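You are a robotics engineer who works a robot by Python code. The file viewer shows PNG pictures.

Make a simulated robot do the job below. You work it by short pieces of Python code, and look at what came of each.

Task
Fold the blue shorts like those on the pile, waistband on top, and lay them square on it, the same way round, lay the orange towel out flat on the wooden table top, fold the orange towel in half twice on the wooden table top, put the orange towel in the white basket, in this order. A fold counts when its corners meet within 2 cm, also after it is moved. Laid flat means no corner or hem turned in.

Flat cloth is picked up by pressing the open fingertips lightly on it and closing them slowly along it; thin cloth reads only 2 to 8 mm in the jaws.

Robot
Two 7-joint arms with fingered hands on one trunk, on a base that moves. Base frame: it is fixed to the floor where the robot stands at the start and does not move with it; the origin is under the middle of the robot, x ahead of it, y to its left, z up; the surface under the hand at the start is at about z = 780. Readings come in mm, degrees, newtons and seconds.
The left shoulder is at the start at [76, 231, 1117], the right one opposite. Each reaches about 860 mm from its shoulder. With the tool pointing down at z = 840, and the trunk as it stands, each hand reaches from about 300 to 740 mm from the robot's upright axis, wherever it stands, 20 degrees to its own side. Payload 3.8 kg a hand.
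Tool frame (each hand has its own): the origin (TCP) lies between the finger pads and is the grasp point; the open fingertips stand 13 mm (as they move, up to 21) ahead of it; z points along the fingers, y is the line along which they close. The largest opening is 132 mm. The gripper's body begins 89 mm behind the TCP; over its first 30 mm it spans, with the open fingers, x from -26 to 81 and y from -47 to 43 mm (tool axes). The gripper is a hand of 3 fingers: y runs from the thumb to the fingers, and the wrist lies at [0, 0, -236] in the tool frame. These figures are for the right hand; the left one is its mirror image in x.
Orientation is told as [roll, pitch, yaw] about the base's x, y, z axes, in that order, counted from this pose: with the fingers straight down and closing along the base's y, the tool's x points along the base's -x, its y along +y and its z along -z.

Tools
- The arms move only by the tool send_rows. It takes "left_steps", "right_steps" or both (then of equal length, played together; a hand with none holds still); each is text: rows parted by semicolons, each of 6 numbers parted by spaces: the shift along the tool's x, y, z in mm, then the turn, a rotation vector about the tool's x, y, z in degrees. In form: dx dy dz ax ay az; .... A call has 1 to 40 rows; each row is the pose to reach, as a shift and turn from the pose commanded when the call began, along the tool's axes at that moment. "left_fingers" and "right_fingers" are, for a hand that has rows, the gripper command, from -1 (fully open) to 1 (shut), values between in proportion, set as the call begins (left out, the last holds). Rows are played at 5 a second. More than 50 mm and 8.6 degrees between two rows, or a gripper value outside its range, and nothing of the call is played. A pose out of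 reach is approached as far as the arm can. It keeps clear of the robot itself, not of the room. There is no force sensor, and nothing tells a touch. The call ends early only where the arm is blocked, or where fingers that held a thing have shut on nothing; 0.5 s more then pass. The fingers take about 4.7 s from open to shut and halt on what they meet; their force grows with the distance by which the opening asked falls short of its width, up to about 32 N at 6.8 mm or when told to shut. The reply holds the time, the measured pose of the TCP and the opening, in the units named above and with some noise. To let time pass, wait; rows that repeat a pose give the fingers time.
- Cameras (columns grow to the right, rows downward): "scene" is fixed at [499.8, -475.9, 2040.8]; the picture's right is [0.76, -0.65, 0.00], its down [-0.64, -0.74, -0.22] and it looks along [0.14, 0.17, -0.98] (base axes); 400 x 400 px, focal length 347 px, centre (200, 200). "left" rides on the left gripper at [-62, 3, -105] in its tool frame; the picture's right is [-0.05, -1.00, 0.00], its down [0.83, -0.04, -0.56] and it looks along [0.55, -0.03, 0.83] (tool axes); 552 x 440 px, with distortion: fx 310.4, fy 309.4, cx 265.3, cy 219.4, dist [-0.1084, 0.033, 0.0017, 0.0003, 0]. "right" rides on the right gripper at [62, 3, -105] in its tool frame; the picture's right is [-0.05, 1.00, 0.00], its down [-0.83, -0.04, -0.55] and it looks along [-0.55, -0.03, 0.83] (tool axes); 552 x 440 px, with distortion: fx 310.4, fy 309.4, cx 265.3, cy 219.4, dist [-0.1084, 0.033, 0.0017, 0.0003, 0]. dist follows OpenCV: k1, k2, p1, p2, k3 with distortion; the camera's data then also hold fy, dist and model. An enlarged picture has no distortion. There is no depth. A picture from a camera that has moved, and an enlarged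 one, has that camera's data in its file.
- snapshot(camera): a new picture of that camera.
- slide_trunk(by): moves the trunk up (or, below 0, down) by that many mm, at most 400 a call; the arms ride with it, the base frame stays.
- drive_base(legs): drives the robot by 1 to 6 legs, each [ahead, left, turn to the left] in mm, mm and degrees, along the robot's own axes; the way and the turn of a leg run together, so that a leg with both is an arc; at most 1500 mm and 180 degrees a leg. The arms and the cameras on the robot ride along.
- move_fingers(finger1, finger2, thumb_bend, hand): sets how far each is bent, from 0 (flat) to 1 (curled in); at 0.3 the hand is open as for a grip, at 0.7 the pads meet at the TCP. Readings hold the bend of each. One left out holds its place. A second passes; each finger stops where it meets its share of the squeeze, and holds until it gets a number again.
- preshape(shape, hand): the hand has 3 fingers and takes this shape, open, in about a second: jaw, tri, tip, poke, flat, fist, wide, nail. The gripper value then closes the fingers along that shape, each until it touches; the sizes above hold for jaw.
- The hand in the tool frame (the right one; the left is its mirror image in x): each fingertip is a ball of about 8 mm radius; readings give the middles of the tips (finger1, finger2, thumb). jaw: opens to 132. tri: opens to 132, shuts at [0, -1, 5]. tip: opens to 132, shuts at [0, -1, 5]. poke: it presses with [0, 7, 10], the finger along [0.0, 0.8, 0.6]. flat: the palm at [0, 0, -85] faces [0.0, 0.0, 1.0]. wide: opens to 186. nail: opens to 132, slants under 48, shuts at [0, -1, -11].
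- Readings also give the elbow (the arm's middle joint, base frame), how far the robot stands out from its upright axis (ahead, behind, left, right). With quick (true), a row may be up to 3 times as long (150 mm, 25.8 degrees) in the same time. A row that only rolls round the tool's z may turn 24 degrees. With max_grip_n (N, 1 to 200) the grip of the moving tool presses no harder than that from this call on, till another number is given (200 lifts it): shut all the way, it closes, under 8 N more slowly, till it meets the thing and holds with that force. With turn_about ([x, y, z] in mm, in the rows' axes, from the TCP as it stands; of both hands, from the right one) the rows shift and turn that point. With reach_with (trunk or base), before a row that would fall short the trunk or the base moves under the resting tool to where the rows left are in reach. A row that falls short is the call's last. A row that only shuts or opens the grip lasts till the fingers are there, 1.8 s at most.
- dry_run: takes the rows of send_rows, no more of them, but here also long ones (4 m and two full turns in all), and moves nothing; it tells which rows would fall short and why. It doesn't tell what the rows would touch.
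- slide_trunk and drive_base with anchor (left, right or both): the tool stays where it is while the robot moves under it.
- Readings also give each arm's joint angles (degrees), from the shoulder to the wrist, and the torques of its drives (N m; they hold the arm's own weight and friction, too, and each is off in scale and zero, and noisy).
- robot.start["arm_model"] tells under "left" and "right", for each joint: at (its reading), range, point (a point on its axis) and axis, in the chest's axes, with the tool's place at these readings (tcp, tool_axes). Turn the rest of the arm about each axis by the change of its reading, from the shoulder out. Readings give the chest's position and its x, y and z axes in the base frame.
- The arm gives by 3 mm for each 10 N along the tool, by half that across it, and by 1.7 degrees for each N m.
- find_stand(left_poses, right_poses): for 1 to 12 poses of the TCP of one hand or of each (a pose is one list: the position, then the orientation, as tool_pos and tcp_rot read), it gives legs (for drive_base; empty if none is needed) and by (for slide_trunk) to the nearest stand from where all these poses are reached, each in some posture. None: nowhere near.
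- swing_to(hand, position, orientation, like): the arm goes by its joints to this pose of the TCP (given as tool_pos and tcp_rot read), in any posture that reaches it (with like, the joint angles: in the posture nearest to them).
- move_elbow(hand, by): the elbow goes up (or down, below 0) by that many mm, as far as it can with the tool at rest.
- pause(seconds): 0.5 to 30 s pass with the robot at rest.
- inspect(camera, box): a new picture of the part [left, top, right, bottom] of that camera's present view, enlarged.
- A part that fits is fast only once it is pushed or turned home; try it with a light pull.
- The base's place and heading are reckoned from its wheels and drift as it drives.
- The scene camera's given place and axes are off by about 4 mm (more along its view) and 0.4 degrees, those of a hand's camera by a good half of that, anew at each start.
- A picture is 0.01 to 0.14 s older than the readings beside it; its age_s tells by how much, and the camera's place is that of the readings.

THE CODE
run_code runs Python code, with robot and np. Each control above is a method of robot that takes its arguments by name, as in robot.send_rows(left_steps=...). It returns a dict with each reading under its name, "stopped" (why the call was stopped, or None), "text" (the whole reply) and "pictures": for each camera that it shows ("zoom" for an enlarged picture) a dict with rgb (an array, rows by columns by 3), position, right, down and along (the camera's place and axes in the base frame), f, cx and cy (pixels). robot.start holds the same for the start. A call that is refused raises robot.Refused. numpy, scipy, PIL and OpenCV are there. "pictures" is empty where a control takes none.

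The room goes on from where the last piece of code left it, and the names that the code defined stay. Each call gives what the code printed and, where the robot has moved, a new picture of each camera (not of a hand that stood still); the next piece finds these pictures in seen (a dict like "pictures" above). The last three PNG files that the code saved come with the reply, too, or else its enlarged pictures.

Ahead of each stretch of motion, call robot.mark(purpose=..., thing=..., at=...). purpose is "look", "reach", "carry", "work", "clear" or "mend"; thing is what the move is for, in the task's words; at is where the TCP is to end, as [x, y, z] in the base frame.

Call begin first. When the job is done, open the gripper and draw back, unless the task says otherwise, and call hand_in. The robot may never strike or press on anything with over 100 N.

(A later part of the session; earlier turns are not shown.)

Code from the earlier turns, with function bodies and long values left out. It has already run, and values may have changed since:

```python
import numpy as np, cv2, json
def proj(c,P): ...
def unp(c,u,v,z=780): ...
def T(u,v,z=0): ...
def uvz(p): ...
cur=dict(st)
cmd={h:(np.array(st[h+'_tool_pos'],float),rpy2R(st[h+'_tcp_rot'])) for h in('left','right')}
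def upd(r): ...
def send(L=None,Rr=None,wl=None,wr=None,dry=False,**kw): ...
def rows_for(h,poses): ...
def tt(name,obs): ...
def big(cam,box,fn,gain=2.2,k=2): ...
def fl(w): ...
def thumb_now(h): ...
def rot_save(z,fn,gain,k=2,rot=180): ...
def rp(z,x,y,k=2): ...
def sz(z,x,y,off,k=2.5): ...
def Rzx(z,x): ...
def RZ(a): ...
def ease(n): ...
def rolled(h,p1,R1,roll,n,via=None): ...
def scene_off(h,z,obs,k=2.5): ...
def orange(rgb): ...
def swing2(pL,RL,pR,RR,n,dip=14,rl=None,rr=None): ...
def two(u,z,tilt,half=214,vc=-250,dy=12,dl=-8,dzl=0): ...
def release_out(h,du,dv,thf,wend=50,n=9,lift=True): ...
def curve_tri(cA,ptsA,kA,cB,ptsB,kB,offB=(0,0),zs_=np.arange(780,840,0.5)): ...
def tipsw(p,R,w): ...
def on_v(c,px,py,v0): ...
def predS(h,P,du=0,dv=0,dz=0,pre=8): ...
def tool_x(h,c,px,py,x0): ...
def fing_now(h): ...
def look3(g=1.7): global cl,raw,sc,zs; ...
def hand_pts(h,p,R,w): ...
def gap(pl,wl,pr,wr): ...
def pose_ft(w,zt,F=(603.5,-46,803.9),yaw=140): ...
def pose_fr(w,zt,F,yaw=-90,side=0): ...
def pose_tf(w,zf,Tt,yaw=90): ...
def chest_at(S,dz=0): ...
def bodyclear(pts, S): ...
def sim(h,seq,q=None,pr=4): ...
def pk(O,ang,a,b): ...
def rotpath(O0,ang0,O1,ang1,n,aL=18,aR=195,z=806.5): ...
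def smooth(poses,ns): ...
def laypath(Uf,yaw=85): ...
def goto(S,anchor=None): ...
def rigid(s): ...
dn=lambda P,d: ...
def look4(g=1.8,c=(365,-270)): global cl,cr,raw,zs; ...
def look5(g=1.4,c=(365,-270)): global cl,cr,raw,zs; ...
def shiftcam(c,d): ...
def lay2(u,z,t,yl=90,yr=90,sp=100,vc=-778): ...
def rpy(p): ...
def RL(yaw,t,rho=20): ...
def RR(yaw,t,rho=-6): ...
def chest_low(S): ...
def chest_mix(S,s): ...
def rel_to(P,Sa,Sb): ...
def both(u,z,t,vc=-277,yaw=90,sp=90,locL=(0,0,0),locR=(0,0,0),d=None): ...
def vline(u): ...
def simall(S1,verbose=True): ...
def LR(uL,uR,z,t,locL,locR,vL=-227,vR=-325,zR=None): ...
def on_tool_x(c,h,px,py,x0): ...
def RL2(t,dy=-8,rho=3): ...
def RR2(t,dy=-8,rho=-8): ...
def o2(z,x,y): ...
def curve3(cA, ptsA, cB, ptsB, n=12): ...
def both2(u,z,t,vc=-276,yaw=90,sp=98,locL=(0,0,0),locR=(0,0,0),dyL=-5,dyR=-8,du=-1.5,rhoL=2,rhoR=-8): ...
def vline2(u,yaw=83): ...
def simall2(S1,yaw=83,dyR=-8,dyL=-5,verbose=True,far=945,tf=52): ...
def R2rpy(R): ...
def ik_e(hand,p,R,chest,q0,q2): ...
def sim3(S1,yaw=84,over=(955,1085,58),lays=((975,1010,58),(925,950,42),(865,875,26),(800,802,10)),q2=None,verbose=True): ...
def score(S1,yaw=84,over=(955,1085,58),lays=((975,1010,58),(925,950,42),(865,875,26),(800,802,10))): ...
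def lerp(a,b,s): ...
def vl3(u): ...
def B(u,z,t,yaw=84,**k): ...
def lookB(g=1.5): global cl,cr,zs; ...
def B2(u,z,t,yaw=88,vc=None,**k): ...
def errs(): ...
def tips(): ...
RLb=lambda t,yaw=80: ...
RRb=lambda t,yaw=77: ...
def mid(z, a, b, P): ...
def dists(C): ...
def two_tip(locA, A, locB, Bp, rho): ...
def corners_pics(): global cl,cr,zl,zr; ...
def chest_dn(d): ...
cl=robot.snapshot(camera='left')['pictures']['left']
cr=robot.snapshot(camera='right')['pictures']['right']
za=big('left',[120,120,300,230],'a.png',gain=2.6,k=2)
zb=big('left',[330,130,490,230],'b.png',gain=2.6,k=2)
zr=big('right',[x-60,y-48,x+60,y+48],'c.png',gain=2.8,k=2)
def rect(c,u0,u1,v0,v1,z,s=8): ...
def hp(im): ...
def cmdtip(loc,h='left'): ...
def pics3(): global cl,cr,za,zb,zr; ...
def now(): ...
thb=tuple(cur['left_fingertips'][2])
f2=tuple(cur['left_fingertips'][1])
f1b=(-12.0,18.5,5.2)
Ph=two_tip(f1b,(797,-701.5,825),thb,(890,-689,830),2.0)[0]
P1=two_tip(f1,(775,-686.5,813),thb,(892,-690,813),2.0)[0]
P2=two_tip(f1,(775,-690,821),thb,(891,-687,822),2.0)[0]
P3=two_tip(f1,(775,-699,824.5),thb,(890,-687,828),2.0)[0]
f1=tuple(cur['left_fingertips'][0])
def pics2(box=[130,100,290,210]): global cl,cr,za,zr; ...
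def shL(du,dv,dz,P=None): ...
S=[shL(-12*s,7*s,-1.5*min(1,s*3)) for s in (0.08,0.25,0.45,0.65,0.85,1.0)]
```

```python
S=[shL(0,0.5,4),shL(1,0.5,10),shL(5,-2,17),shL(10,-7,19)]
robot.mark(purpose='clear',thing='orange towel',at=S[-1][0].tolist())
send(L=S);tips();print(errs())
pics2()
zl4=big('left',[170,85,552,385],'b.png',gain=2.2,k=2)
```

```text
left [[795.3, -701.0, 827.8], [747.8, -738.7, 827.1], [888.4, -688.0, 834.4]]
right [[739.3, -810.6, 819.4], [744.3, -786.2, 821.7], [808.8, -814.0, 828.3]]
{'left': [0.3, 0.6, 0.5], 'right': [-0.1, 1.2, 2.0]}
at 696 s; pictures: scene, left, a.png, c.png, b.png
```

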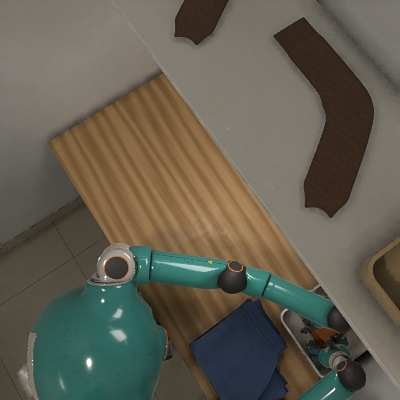

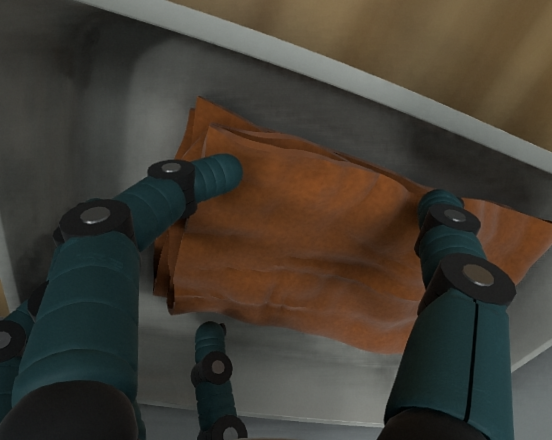

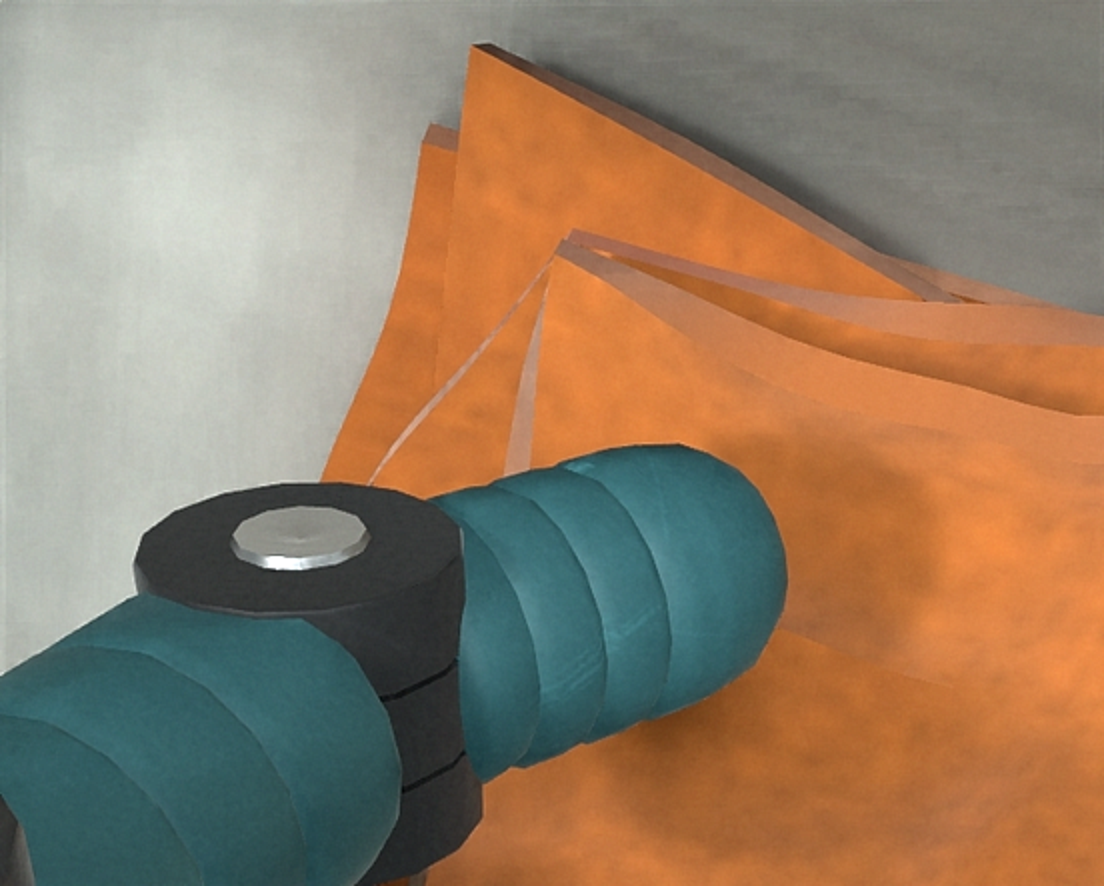

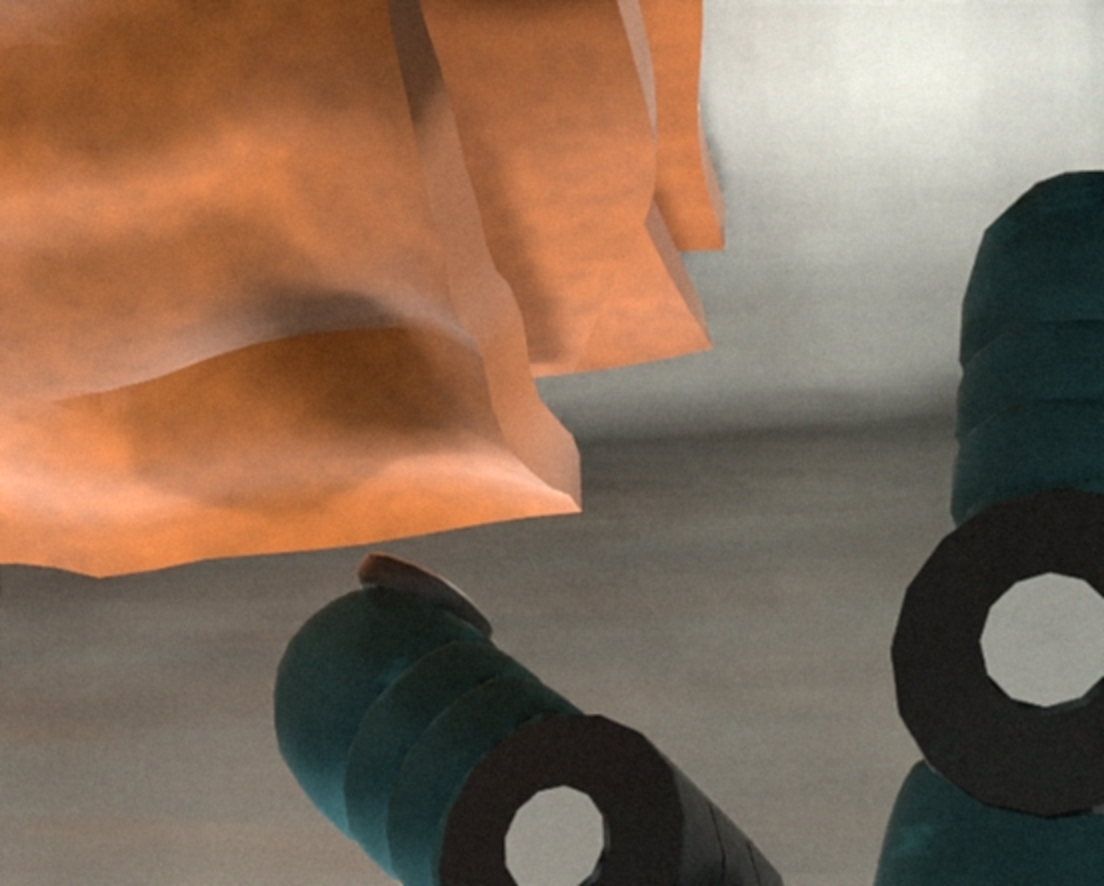

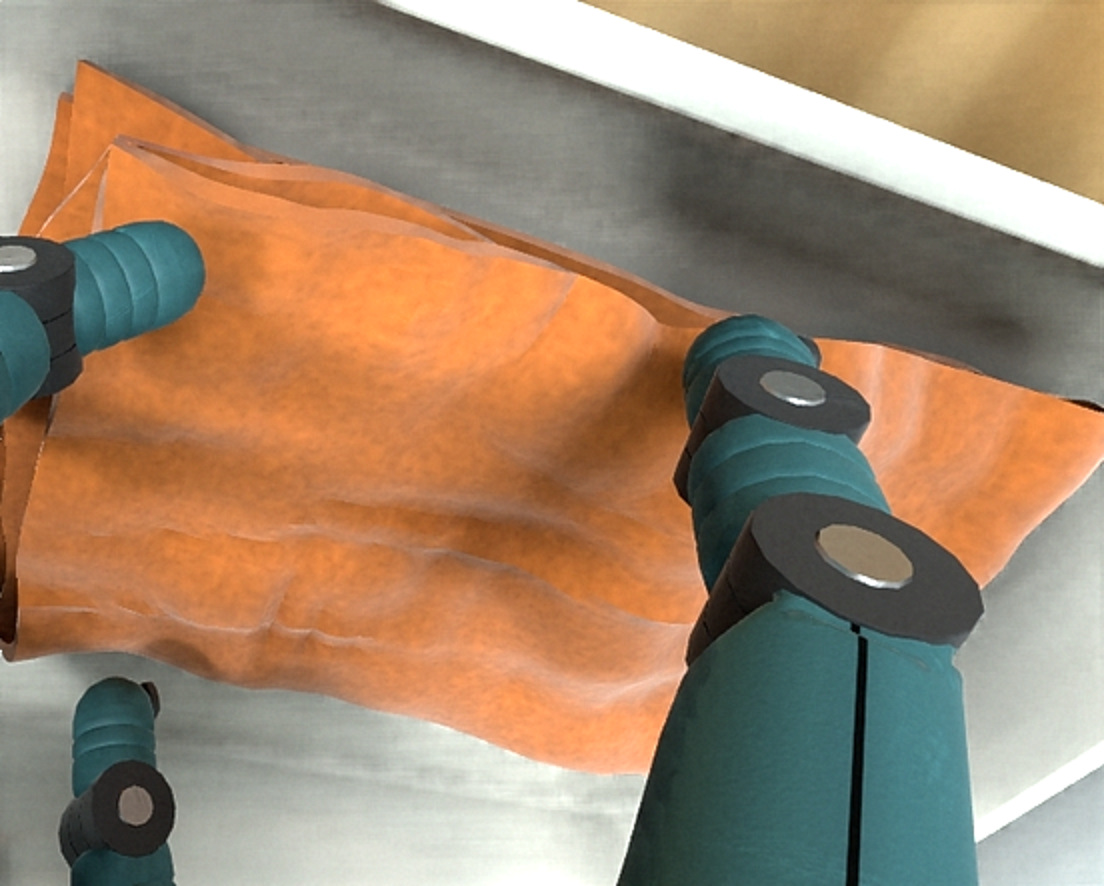

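```python
C1=tt('L1',[o2(za,427,135),o2(zr,724,236)])
C2=tt('L2',[o2(za,480,46),o2(zr,707,338)])
C3=tt('L3',[o2(za,571,236),o2(zr,572,368)])
C4=tt('L4',[o2(za,559,247),o2(zr,580,482)])
dists([C1,C2,C3,C4])
x,y=proj(cr,T(860,-715,805));zr4=big('right',[x-140,y-110,x+140,y+110],'c.png',gain=2.0,k=2)
zl5=big('left',[190,110,430,230],'a.png',gain=2.2,k=2)
```

```text
L1 [ 772.9 -696.   784.5] [2.7 2.7]
L2 [ 775.7 -687.8  788.4] [2.6 2.6]
L3 [ 784.8 -696.   796.1] [2.3 2.3]
L4 [ 784.5 -693.7  804.9] [2.2 2.2]
L1-L2 plan 8.7 3d 9.5
L1-L3 plan 11.9 3d 16.6
L1-L4 plan 11.8 3d 23.6
L2-L3 plan 12.2 3d 14.5
L2-L4 plan 10.6 3d 19.7
L3-L4 plan 2.2 3d 9.1
at 696 s; pictures: c.png, a.png
```

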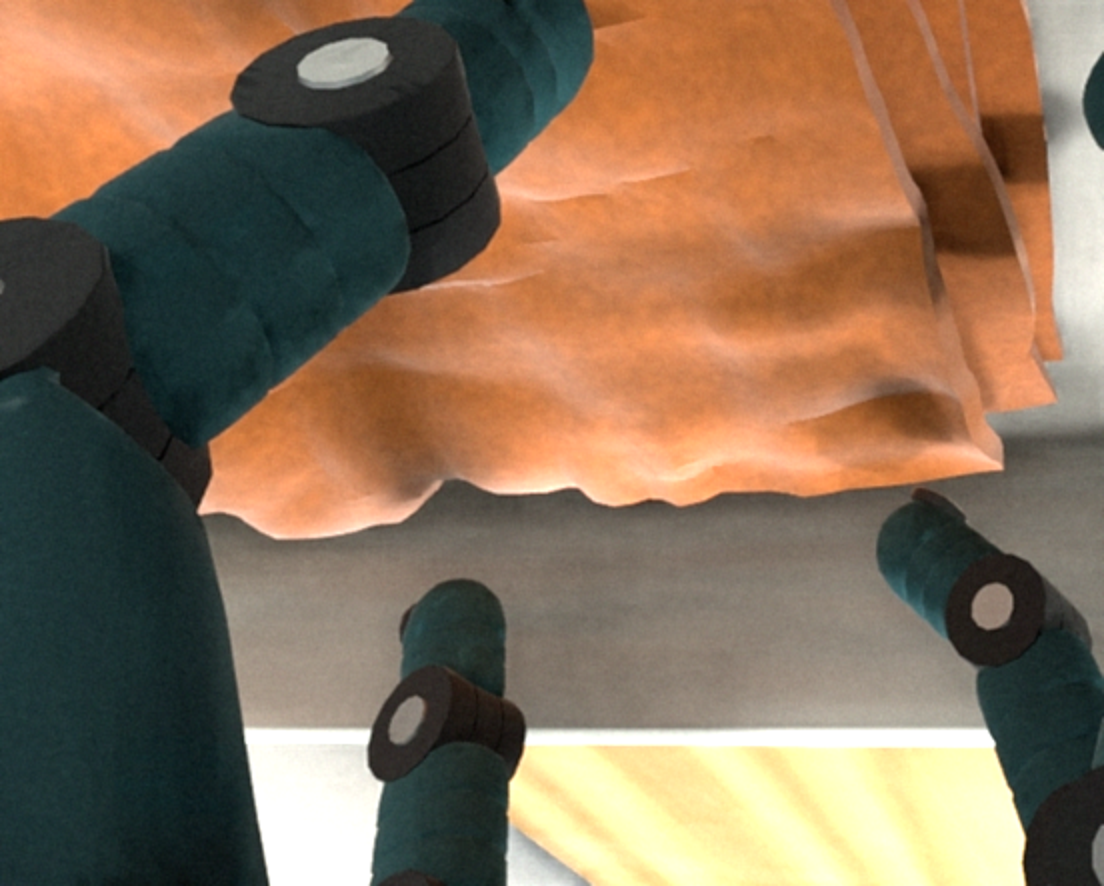

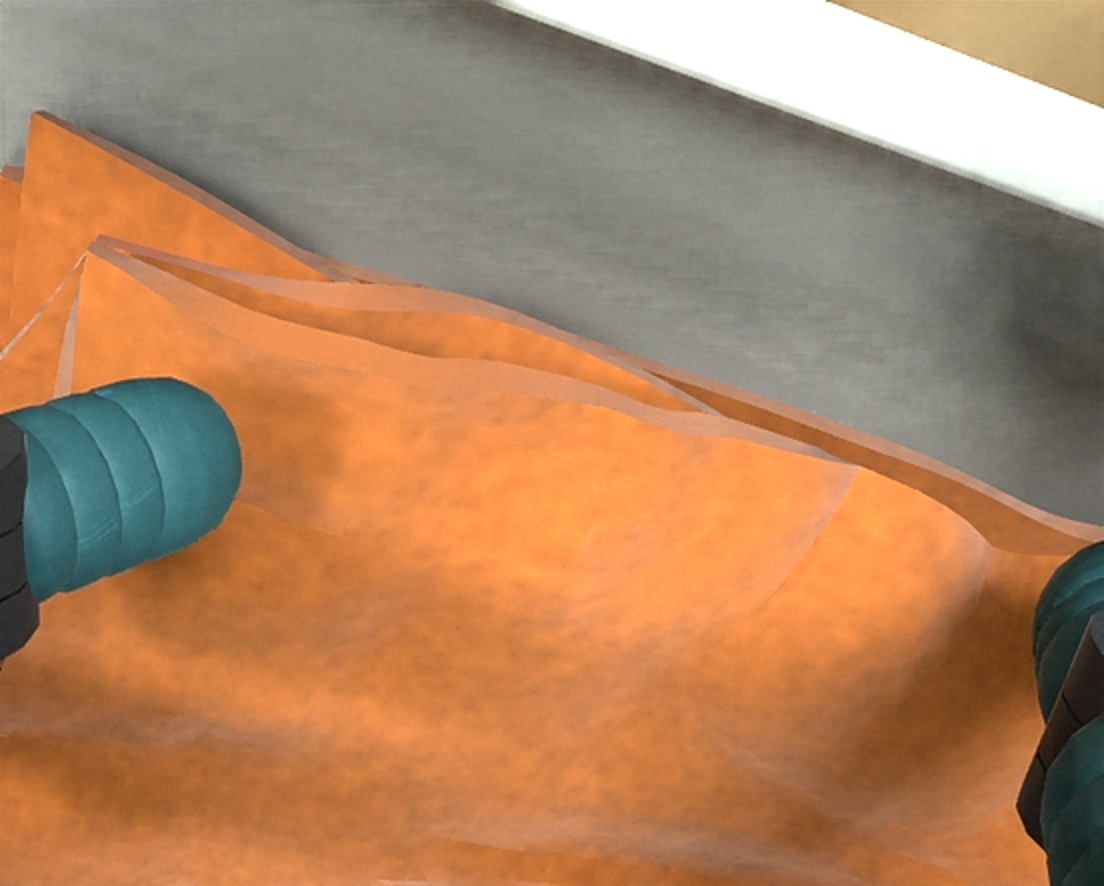

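```python
x,y=proj(cl,T(772,-828,795));print(x,y);zf=big('left',[x-40,y-32,x+40,y+32],'a.png',gain=2.2,k=2)
x,y=proj(cr,T(772,-822,795));print(x,y);zg=big('right',[x-70,y-56,x+70,y+56],'c.png',gain=2.2,k=2);now()
```

```text
150.03345590768708 297.0983199743142
268.987607728718 127.97381661031692
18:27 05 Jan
at 696 s; pictures: a.png, c.png
```

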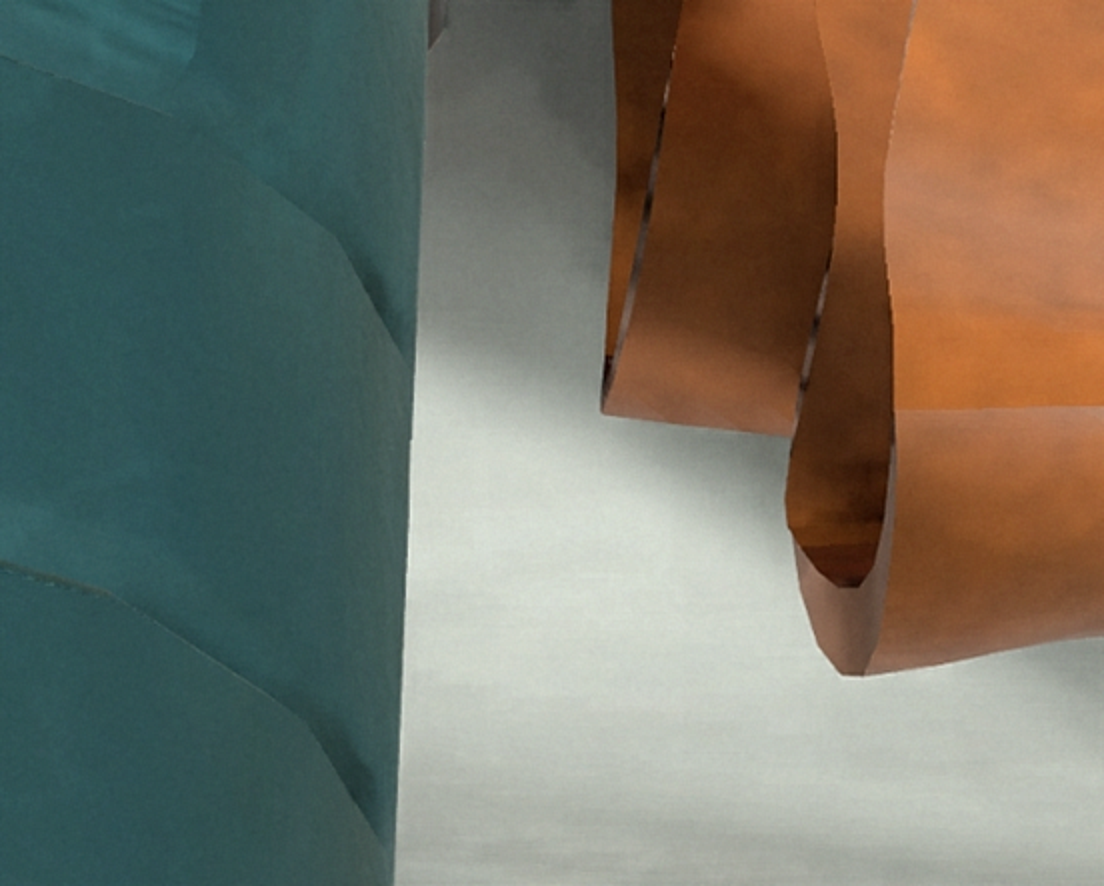

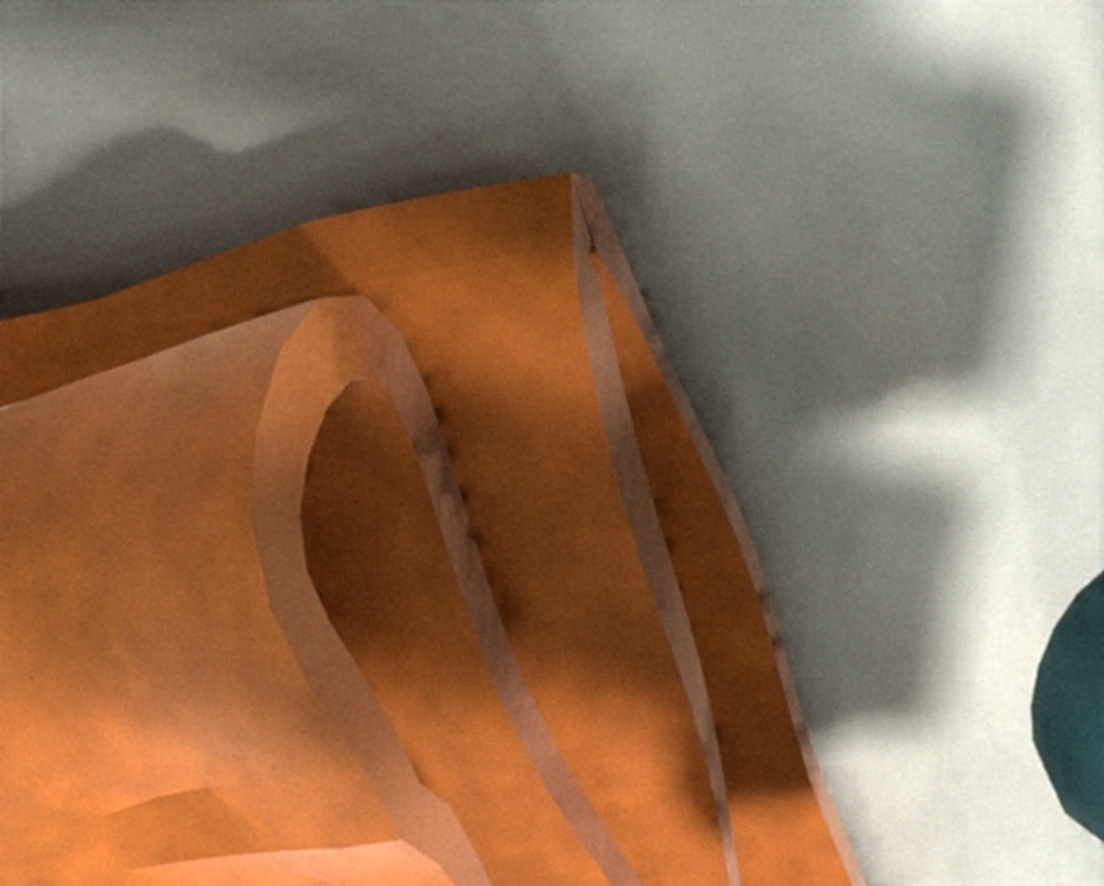

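```python
F1=tt('F1',[o2(zf,605,395),o2(zg,585,200)])
F2=tt('F2',[o2(zf,850,632),o2(zg,352,337)])
print(np.linalg.norm((F1-F2)[:2]),np.linalg.norm(F1-F2))
curve3(zf,[(893,450),(890,290),(885,170),(790,500),(812,340),(835,200),(630,300),(655,180)],zg,[(352,337),(290,420),(280,520),(300,620),(370,740),(430,830),(460,880)])
curve3(zf,[(790,500),(812,340),(835,200)],zg,[(352,337),(410,400),(450,520),(500,670),(560,790),(610,880)])
```

```text
F1 [ 770.4 -833.8  786.8] [2.4 2.4]
F2 [ 784.6 -833.6  798.7] [4.1 4.1]
14.167808335740691 18.482791698014243
(893, 450) [([789.0, -824.0, 796.0], [282.0, 503.0], np.float64(0.0)), ([789.0, -819.0, 800.0], [298.0, 612.0], np.float64(0.0))]
(890, 290) [([786.0, -827.0, 783.0], [336.0, 358.0], np.float64(0.0)), ([787.0, -807.0, 800.0], [390.0, 770.0], np.float64(0.0))]
(885, 170) [([786.0, -825.0, 776.0], [352.0, 337.0], np.float64(1.2)), ([785.0, -799.0, 799.0], [452.0, 868.0], np.float64(0.0))]
(790, 500) [([784.0, -830.0, 795.0], [321.0, 378.0], np.float64(0.0)), ([785.0, -814.0, 808.0], [370.0, 740.0], np.float64(0.0))]
(812, 340) [([783.0, -829.0, 786.0], [352.0, 337.0], np.float64(0.6)), ([784.0, -805.0, 805.0], [432.0, 834.0], np.float64(0.0))]
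(835, 200) [([784.0, -826.0, 779.0], [352.0, 337.0], np.float64(2.0)), ([784.0, -799.0, 802.0], [460.0, 880.0], np.float64(0.5))]
(630, 300) []
(655, 180) []
(790, 500) [([783.0, -832.0, 794.0], [352.0, 337.0], np.float64(1.0))]
(812, 340) [([783.0, -827.0, 787.0], [376.0, 363.0], np.float64(0.0))]
(835, 200) [([783.0, -820.0, 783.0], [427.0, 450.0], np.float64(0.0))]
at 696 s; pictures: none, as the robot has not moved
```

```python
curve3(zl5,[(95,255),(160,295),(230,333),(330,360),(420,378),(510,387),(600,405),(700,435),(855,467),(940,505),(990,548)],zr4,[(1003,470),(900,490),(800,497),(740,492),(680,505),(620,505),(580,488),(530,494),(445,480),(410,520),(350,533),(280,540),(230,515)],n=20)
print(uvz(cl['position']).round(),uvz(cr['position']).round())
for p in [(100,242),(200,268),(290,292),(400,298),(500,318),(580,348),(650,378),(715,415)]: print('L3',p,on_v(zl5,p[0]/2,p[1]/2,-696),on_v(zl5,p[0]/2,p[1]/2,-700))
for p in [(330,262),(420,288),(560,333),(700,385),(850,440),(1000,505)]: print('L1',p,uvz(unp(zl5,p[0]/2,p[1]/2,784.5)).round())
```

```text
(95, 255) [([787.0, -694.0, 808.0], [977.0, 475.0], np.float64(0.1))]
(160, 295) [([794.0, -695.0, 810.0], [936.0, 483.0], np.float64(0.2))]
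(230, 333) [([801.0, -696.0, 812.0], [900.0, 490.0], np.float64(0.1))]
(330, 360) [([811.0, -696.0, 812.0], [845.0, 494.0], np.float64(0.2))]
(420, 378) [([820.0, -695.0, 812.0], [805.0, 497.0], np.float64(0.2))]
(510, 387) [([829.0, -694.0, 810.0], [761.0, 494.0], np.float64(0.1))]
(600, 405) [([839.0, -693.0, 809.0], [716.0, 497.0], np.float64(0.1))]
(700, 435) [([850.0, -693.0, 810.0], [662.0, 505.0], np.float64(0.1))]
(855, 467) [([871.0, -694.0, 805.0], [578.0, 488.0], np.float64(0.0))]
(940, 505) [([882.0, -695.0, 806.0], [526.0, 493.0], np.float64(0.0))]
(990, 548) [([890.0, -698.0, 806.0], [483.0, 486.0], np.float64(0.2))]
[ 790. -646.  937.] [ 744. -877.  923.]
L3 (100, 242) [787.0, -696.0, 798.0] [787.0, -700.0, 787.0]
L3 (200, 268) [798.0, -696.0, 797.0] [798.0, -700.0, 786.0]
L3 (290, 292) [807.0, -696.0, 796.0] [809.0, -700.0, 785.0]
L3 (400, 298) [820.0, -696.0, 788.0] [823.0, -700.0, 776.0]
L3 (500, 318) [833.0, -696.0, 784.0] [836.0, -700.0, 772.0]
L3 (580, 348) [843.0, -696.0, 786.0] [847.0, -700.0, 774.0]
L3 (650, 378) [851.0, -696.0, 789.0] [856.0, -700.0, 778.0]
L3 (715, 415) [858.0, -696.0, 795.0] [863.0, -700.0, 784.0]
L1 (330, 262) [ 812. -695.  784.]
L1 (420, 288) [ 823. -695.  784.]
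L1 (560, 333) [ 840. -696.  784.]
L1 (700, 385) [ 859. -697.  784.]
L1 (850, 440) [ 881. -698.  784.]
L1 (1000, 505) [ 904. -700.  784.]
at 696 s; pictures: none, as the robot has not moved
```

```python
f1c=(-11.8,8.5,5.6)
W=[((799,-699.5,827),(883,-686,829)),((799,-699.5,823),(883,-684,818)),((799,-699.5,817),(883,-684,807)),((799,-699.5,811),(883,-686,799.5)),((799,-699.5,809),(883,-693,798)),((799,-699.5,808),(883,-699,797)),((798.6,-699,804),(882.6,-698.4,793)),((798,-697.6,799),(882,-696.9,788)),((797,-696,793),(881,-695,782))]
S=[]
for a,b in W:
    P,x,e=two_tip(f1c,a,thb,b,2.0);S.append(P);print(x.round(1),e.round(1),uvz(P[0]+P[1]@np.array(f2)).round(0),gap(P,132,cmd['right'],52))
send(L=S,dry=True)
```

```text
[107.    0.3] [-0.6 -0.1 -0. ] [ 744. -742.  828.] 17.9
[108.3  -4.4] [-1.  -0.2  0.1] [ 745. -743.  829.] 18.4
[108.4  -7.8] [-1.5 -0.3  0.2] [ 745. -743.  827.] 18.6
[107.1  -8.8] [-1.3 -0.2  0.2] [ 744. -742.  822.] 19.2
[102.4  -8.5] [-0.5 -0.   0.1] [ 741. -737.  820.] 24.4
[98.3 -8.6] [-0.2 -0.   0. ] [ 739. -733.  819.] 29.7
[98.3 -8.6] [-0.2 -0.   0. ] [ 738. -732.  815.] 29.9
[98.4 -8.6] [-0.2 -0.   0. ] [ 738. -731.  810.] 31.5
[98.6 -8.6] [-0.2 -0.   0. ] [ 737. -730.  804.] 33.7
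left hand would fall short: row 3, 4, 5, 6, 7, 8, 9 (row 3: the arm is stretched; short by 4.0 mm and 2.0 degrees; the last pose is in reach with the trunk moved by -50.0 mm; with reach_with the robot looks for a place from which the rows are in reach)
left fingertips at the last pose, as now bent (base frame): [[703.0, -782.0, 794.0], [649.0, -808.0, 804.0], [796.0, -790.0, 783.0]]
at 696 s; pictures: scene
```

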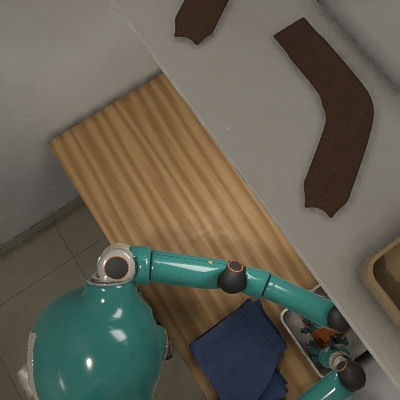

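```python
for rho in (5,8,11):
    S=[two_tip(f1c,a,thb,b,2+(rho-2)*min(1,(i+1)/3))[0] for i,(a,b) in enumerate(W)]
    P=S[-1];print(rho,two_tip(f1c,W[-1][0],thb,W[-1][1],rho)[1].round(1),uvz(P[0]+P[1]@np.array(f2)).round(0),'wrist',uvz(P[0]-236*P[1][:,2]).round(0),min(gap(P,132,cmd['right'],52) for P in S))
    r=robot.dry_run(left_steps=rows_for('left',S));print('   ',r['text'].split('\n')[0][:150])
    P=S[2]
    for nm,loc in [('thumb mid',(14,-80,-35)),('thumb mid',(-14,-80,-35)),('thumb mid',(-14,-70,-60))]:
        print(nm,uvz(P[0]+P[1]@np.array(loc)).round(0))
```

```text
5 [98.5 -9. ] [ 737. -729.  806.] wrist [ 841. -680. 1030.] 19.0
    left hand would fall short: row 7 (row 7: the arm is stretched; short by 4.0 mm and 1.0 degrees; another posture of the arm reaches the last pose; wit
thumb mid [ 895. -691.  847.]
thumb mid [ 886. -665.  844.]
thumb mid [ 879. -665.  870.]
8 [98.5 -9.4] [ 737. -729.  807.] wrist [ 841. -667. 1029.] 19.5
    every row is in reach
thumb mid [ 895. -689.  847.]
thumb mid [ 885. -663.  843.]
thumb mid [ 878. -661.  869.]
11 [98.3 -9.8] [ 737. -729.  809.] wrist [ 841. -655. 1027.] 20.0
    every row is in reach
thumb mid [ 894. -687.  847.]
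thumb mid [ 885. -661.  842.]
thumb mid [ 878. -658.  868.]
at 696 s; pictures: scene
```

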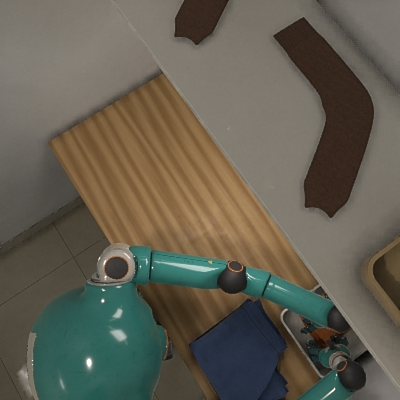

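```python
robot.mark(purpose='reach',thing='orange towel',at=two_tip(f1c,W[4][0],thb,W[4][1],8)[0][0].tolist())
upd(robot.move_fingers(finger1=0.70,hand='left'))
f1=tuple(cur['left_fingertips'][0]);print(f1)
W=[((799,-699.5,827),(883,-686,829),4),((799,-699.5,823),(883,-685,818),6),((799,-699.5,817),(883,-685,807),7),((799,-699.5,811),(883,-686,799.5),8),((799,-699.5,809.5),(883,-692,798),8),((799,-699.5,808.5),(883,-698.5,797),8)]
S=[two_tip(f1,a,thb,b,r)[0] for a,b,r in W]
r=send(L=S,dry=True)
if r['text'].startswith('every'):
    send(L=S);tips();print(errs());pics3()
```

```text
(-11.7, 7.9, 5.3)
every row is in reach
left fingertips at the last pose, as now bent (base frame): [[714.0, -785.0, 809.0], [651.0, -811.0, 823.0], [798.0, -793.0, 798.0]]
left [[798.2, -699.2, 809.1], [737.9, -732.6, 823.2], [883.8, -697.8, 798.1]]
right [[739.2, -810.7, 819.5], [744.2, -786.3, 821.8], [808.7, -814.1, 828.4]]
{'left': [-0.8, 0.3, 0.6], 'right': [-0.2, 1.1, 2.1]}
at 698 s; pictures: scene, left, a.png, b.png, c.png
```

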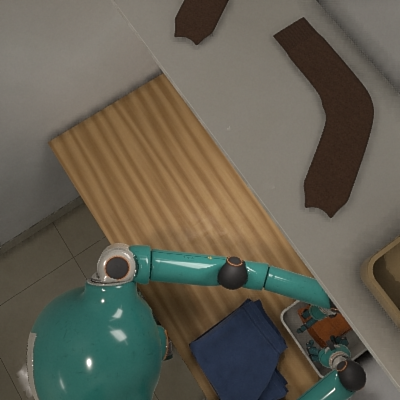

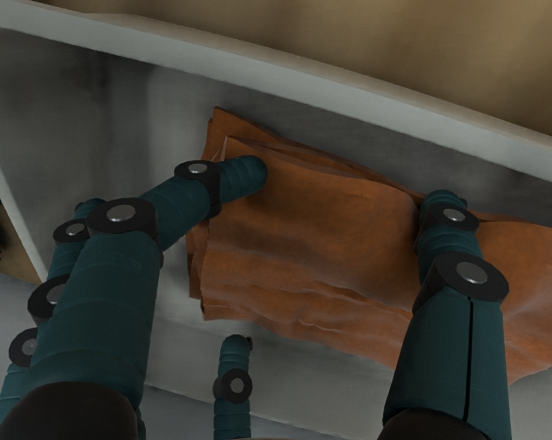

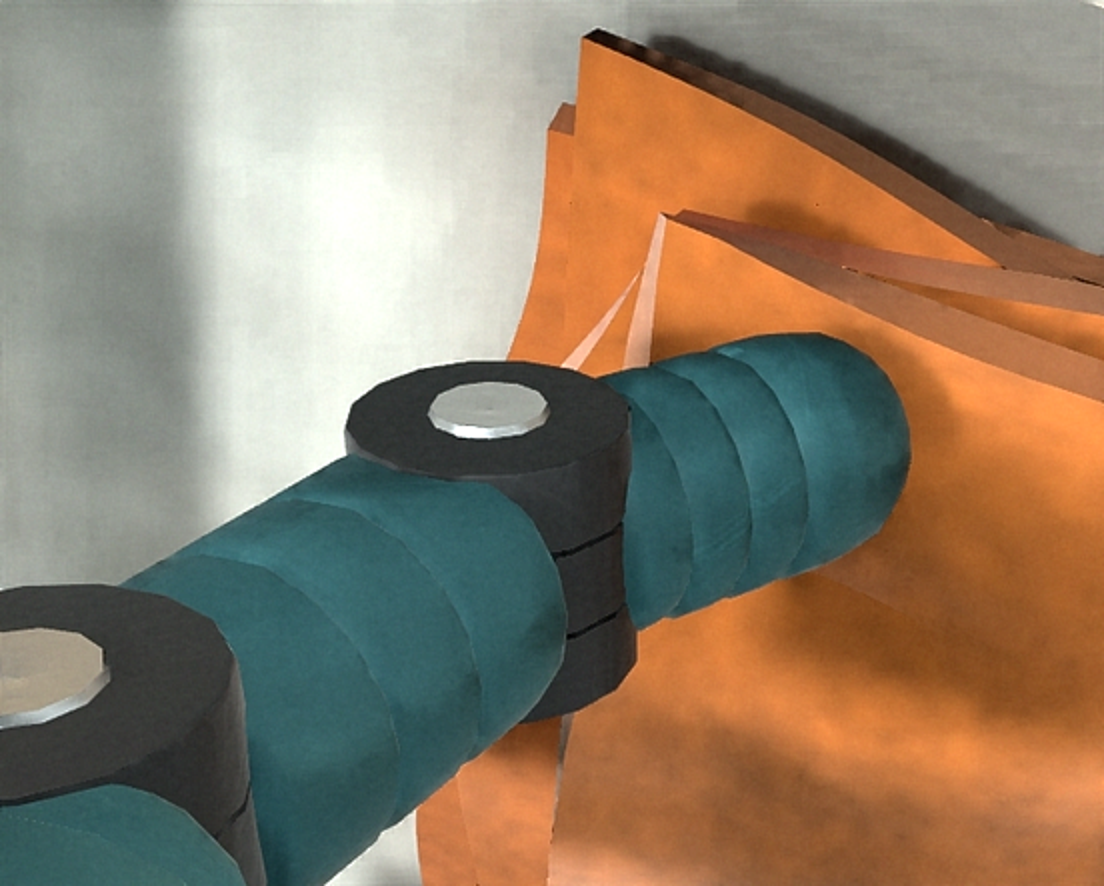

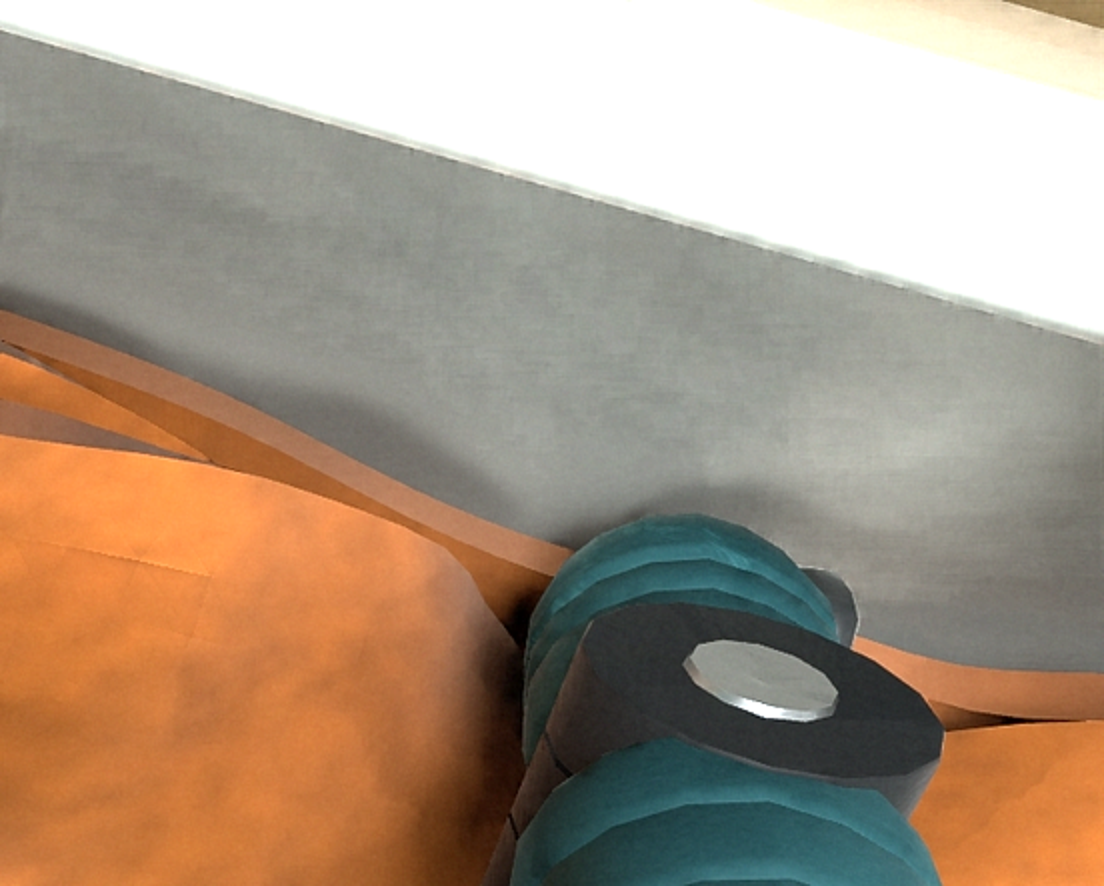

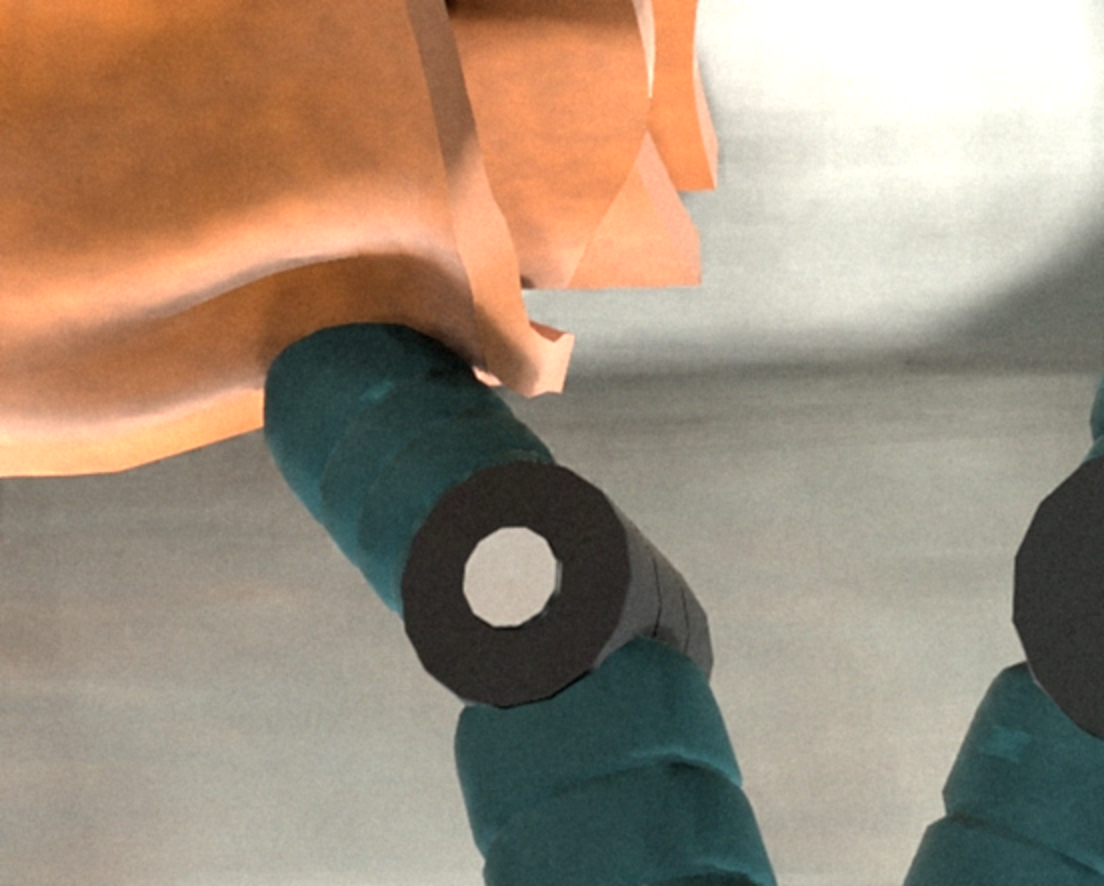

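```python
for p in [(300,460),(450,535),(555,572),(900,690),(1050,718)]: print(p,uvz(unp(zb,p[0]/2,p[1]/2,786.5)).round(1))
x,y=proj(zb,T(883.8,-699.5,786.5));print(2*x,2*y)
x,y=proj(zb,T(883.8,-699.5,798));print(2*x,2*y)
```

```text
(300, 460) [ 857.2 -699.9  786.5]
(450, 535) [ 869.5 -702.5  786.5]
(555, 572) [ 877.6 -703.1  786.5]
(900, 690) [ 904.5 -705.   786.5]
(1050, 718) [ 914.9 -703.9  786.5]
668.8249559295327 555.7862911776109
714.8519866906925 659.5792644505397
at 698 s; pictures: none, as the robot has not moved
```

```python
W=[((799,-699.5,807.5),(883,-701.5,796.5),8),((798.6,-699,803.5),(882.6,-701.5,792.5),8),((798,-697.6,798),(882,-700,787.5),8),((797,-696,792.5),(881,-698,782),8)]
S=[two_tip(f1,a,thb,b,r)[0] for a,b,r in W]
r=send(L=S,dry=True)
if r['text'].startswith('every'):
    robot.mark(purpose='work',thing='orange towel',at=S[-1][0].tolist())
    send(L=S);tips();print(errs(),cur['left_fingertips']);pics3()
```

```text
every row is in reach
left fingertips at the last pose, as now bent (base frame): [[713.0, -781.0, 793.0], [648.0, -805.0, 806.0], [797.0, -793.0, 783.0]]
left [[798.5, -698.8, 800.8], [735.4, -729.7, 813.2], [883.4, -701.2, 792.9]]
right [[738.3, -810.4, 819.7], [743.3, -786.0, 822.0], [807.8, -813.8, 828.6]]
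{'left': [0.3, -3.0, 8.8], 'right': [-1.1, 1.4, 2.3]} [[-11.8, 6.8, 5.4], [12.4, 73.9, 5.3], [0.1, -77.6, 3.9]]
at 700 s; pictures: scene, left, a.png, b.png, c.png
```

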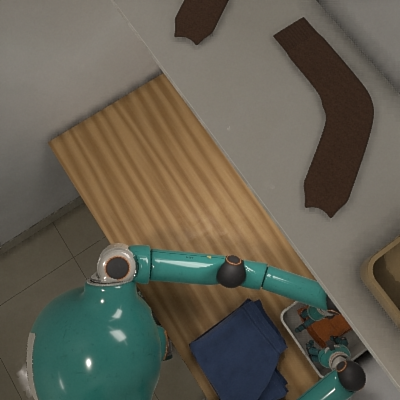

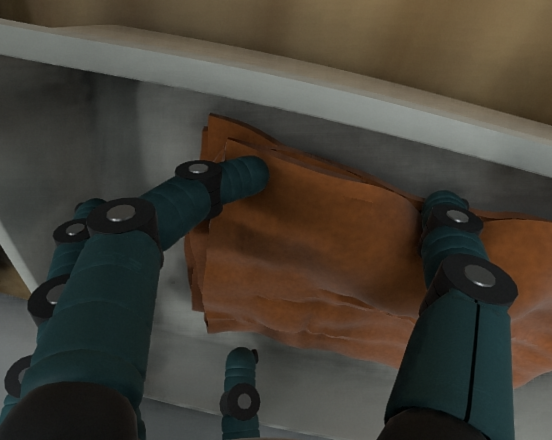

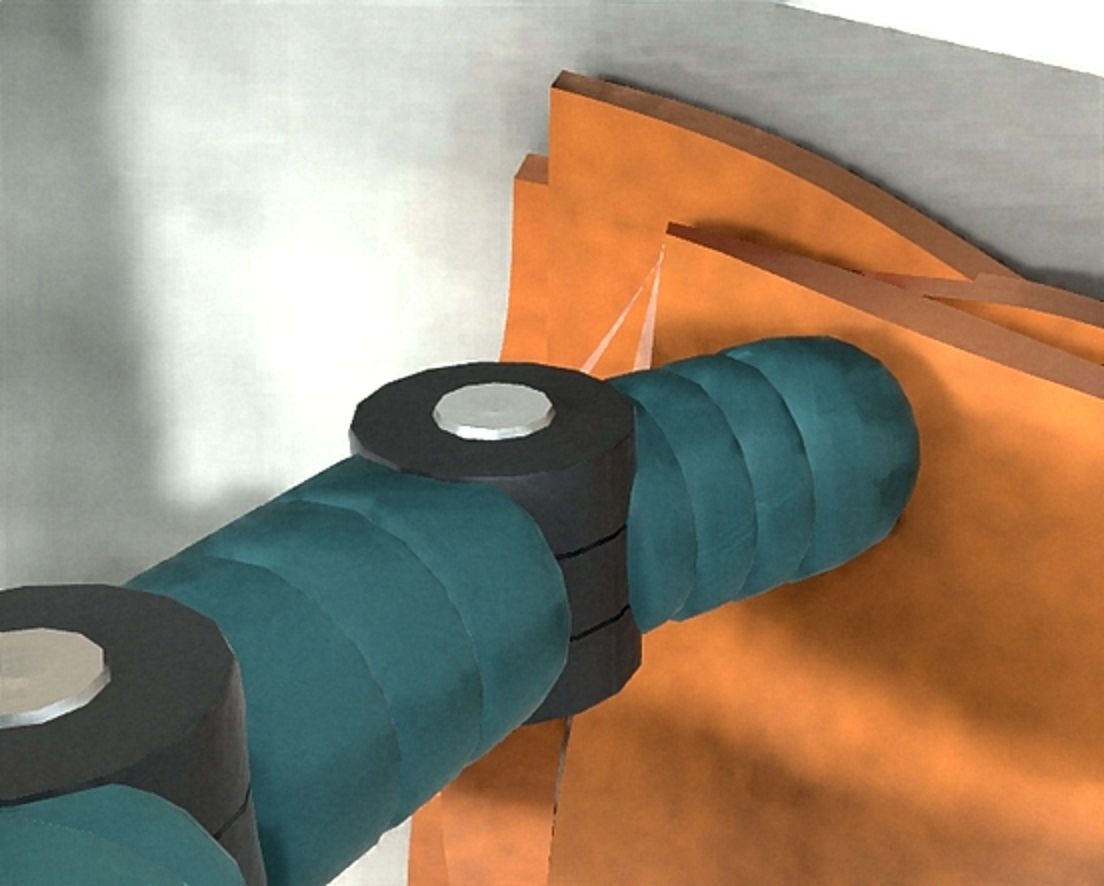

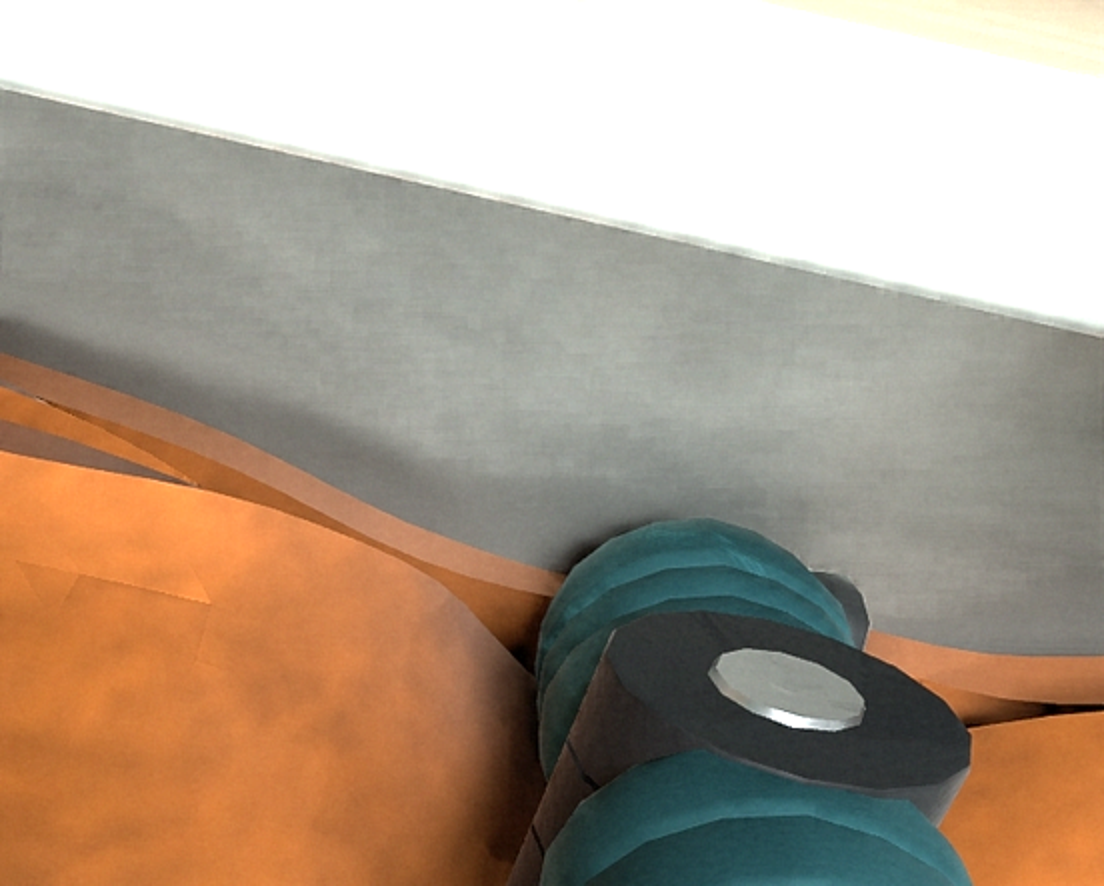

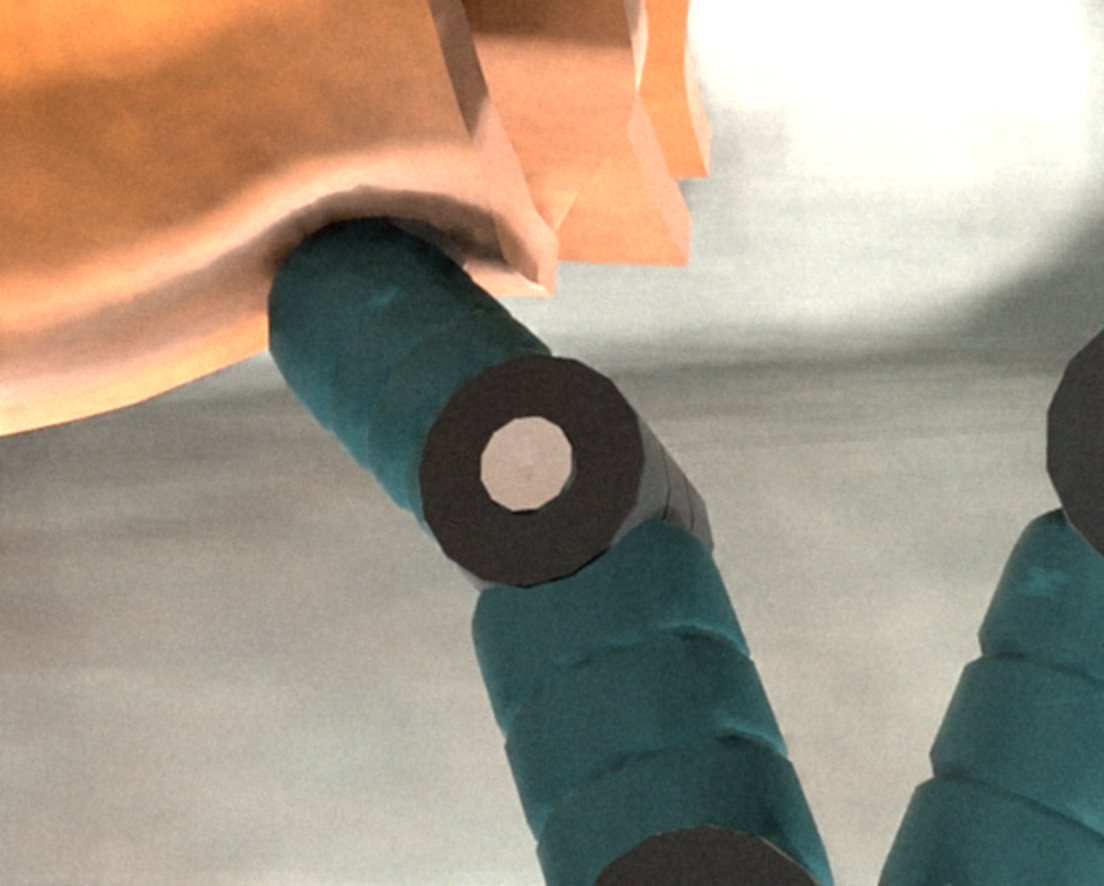

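```python
upd(robot.move_fingers(finger1=0.62,hand='left'))
upd(robot.pause(seconds=0.6))
tips();print(errs(),cur['left_fingertips']);pics3()
```

```text
left [[789.6, -698.9, 802.8], [736.3, -729.2, 812.1], [883.9, -701.0, 793.8]]
right [[738.7, -810.3, 819.9], [743.7, -785.9, 822.2], [808.2, -813.8, 828.8]]
{'left': [1.3, -2.7, 8.0], 'right': [-0.7, 1.4, 2.5]} [[-12.1, 17.0, 3.8], [12.4, 73.9, 5.3], [0.1, -76.9, 2.6]]
at 701 s; pictures: scene, left, a.png, b.png, c.png
```

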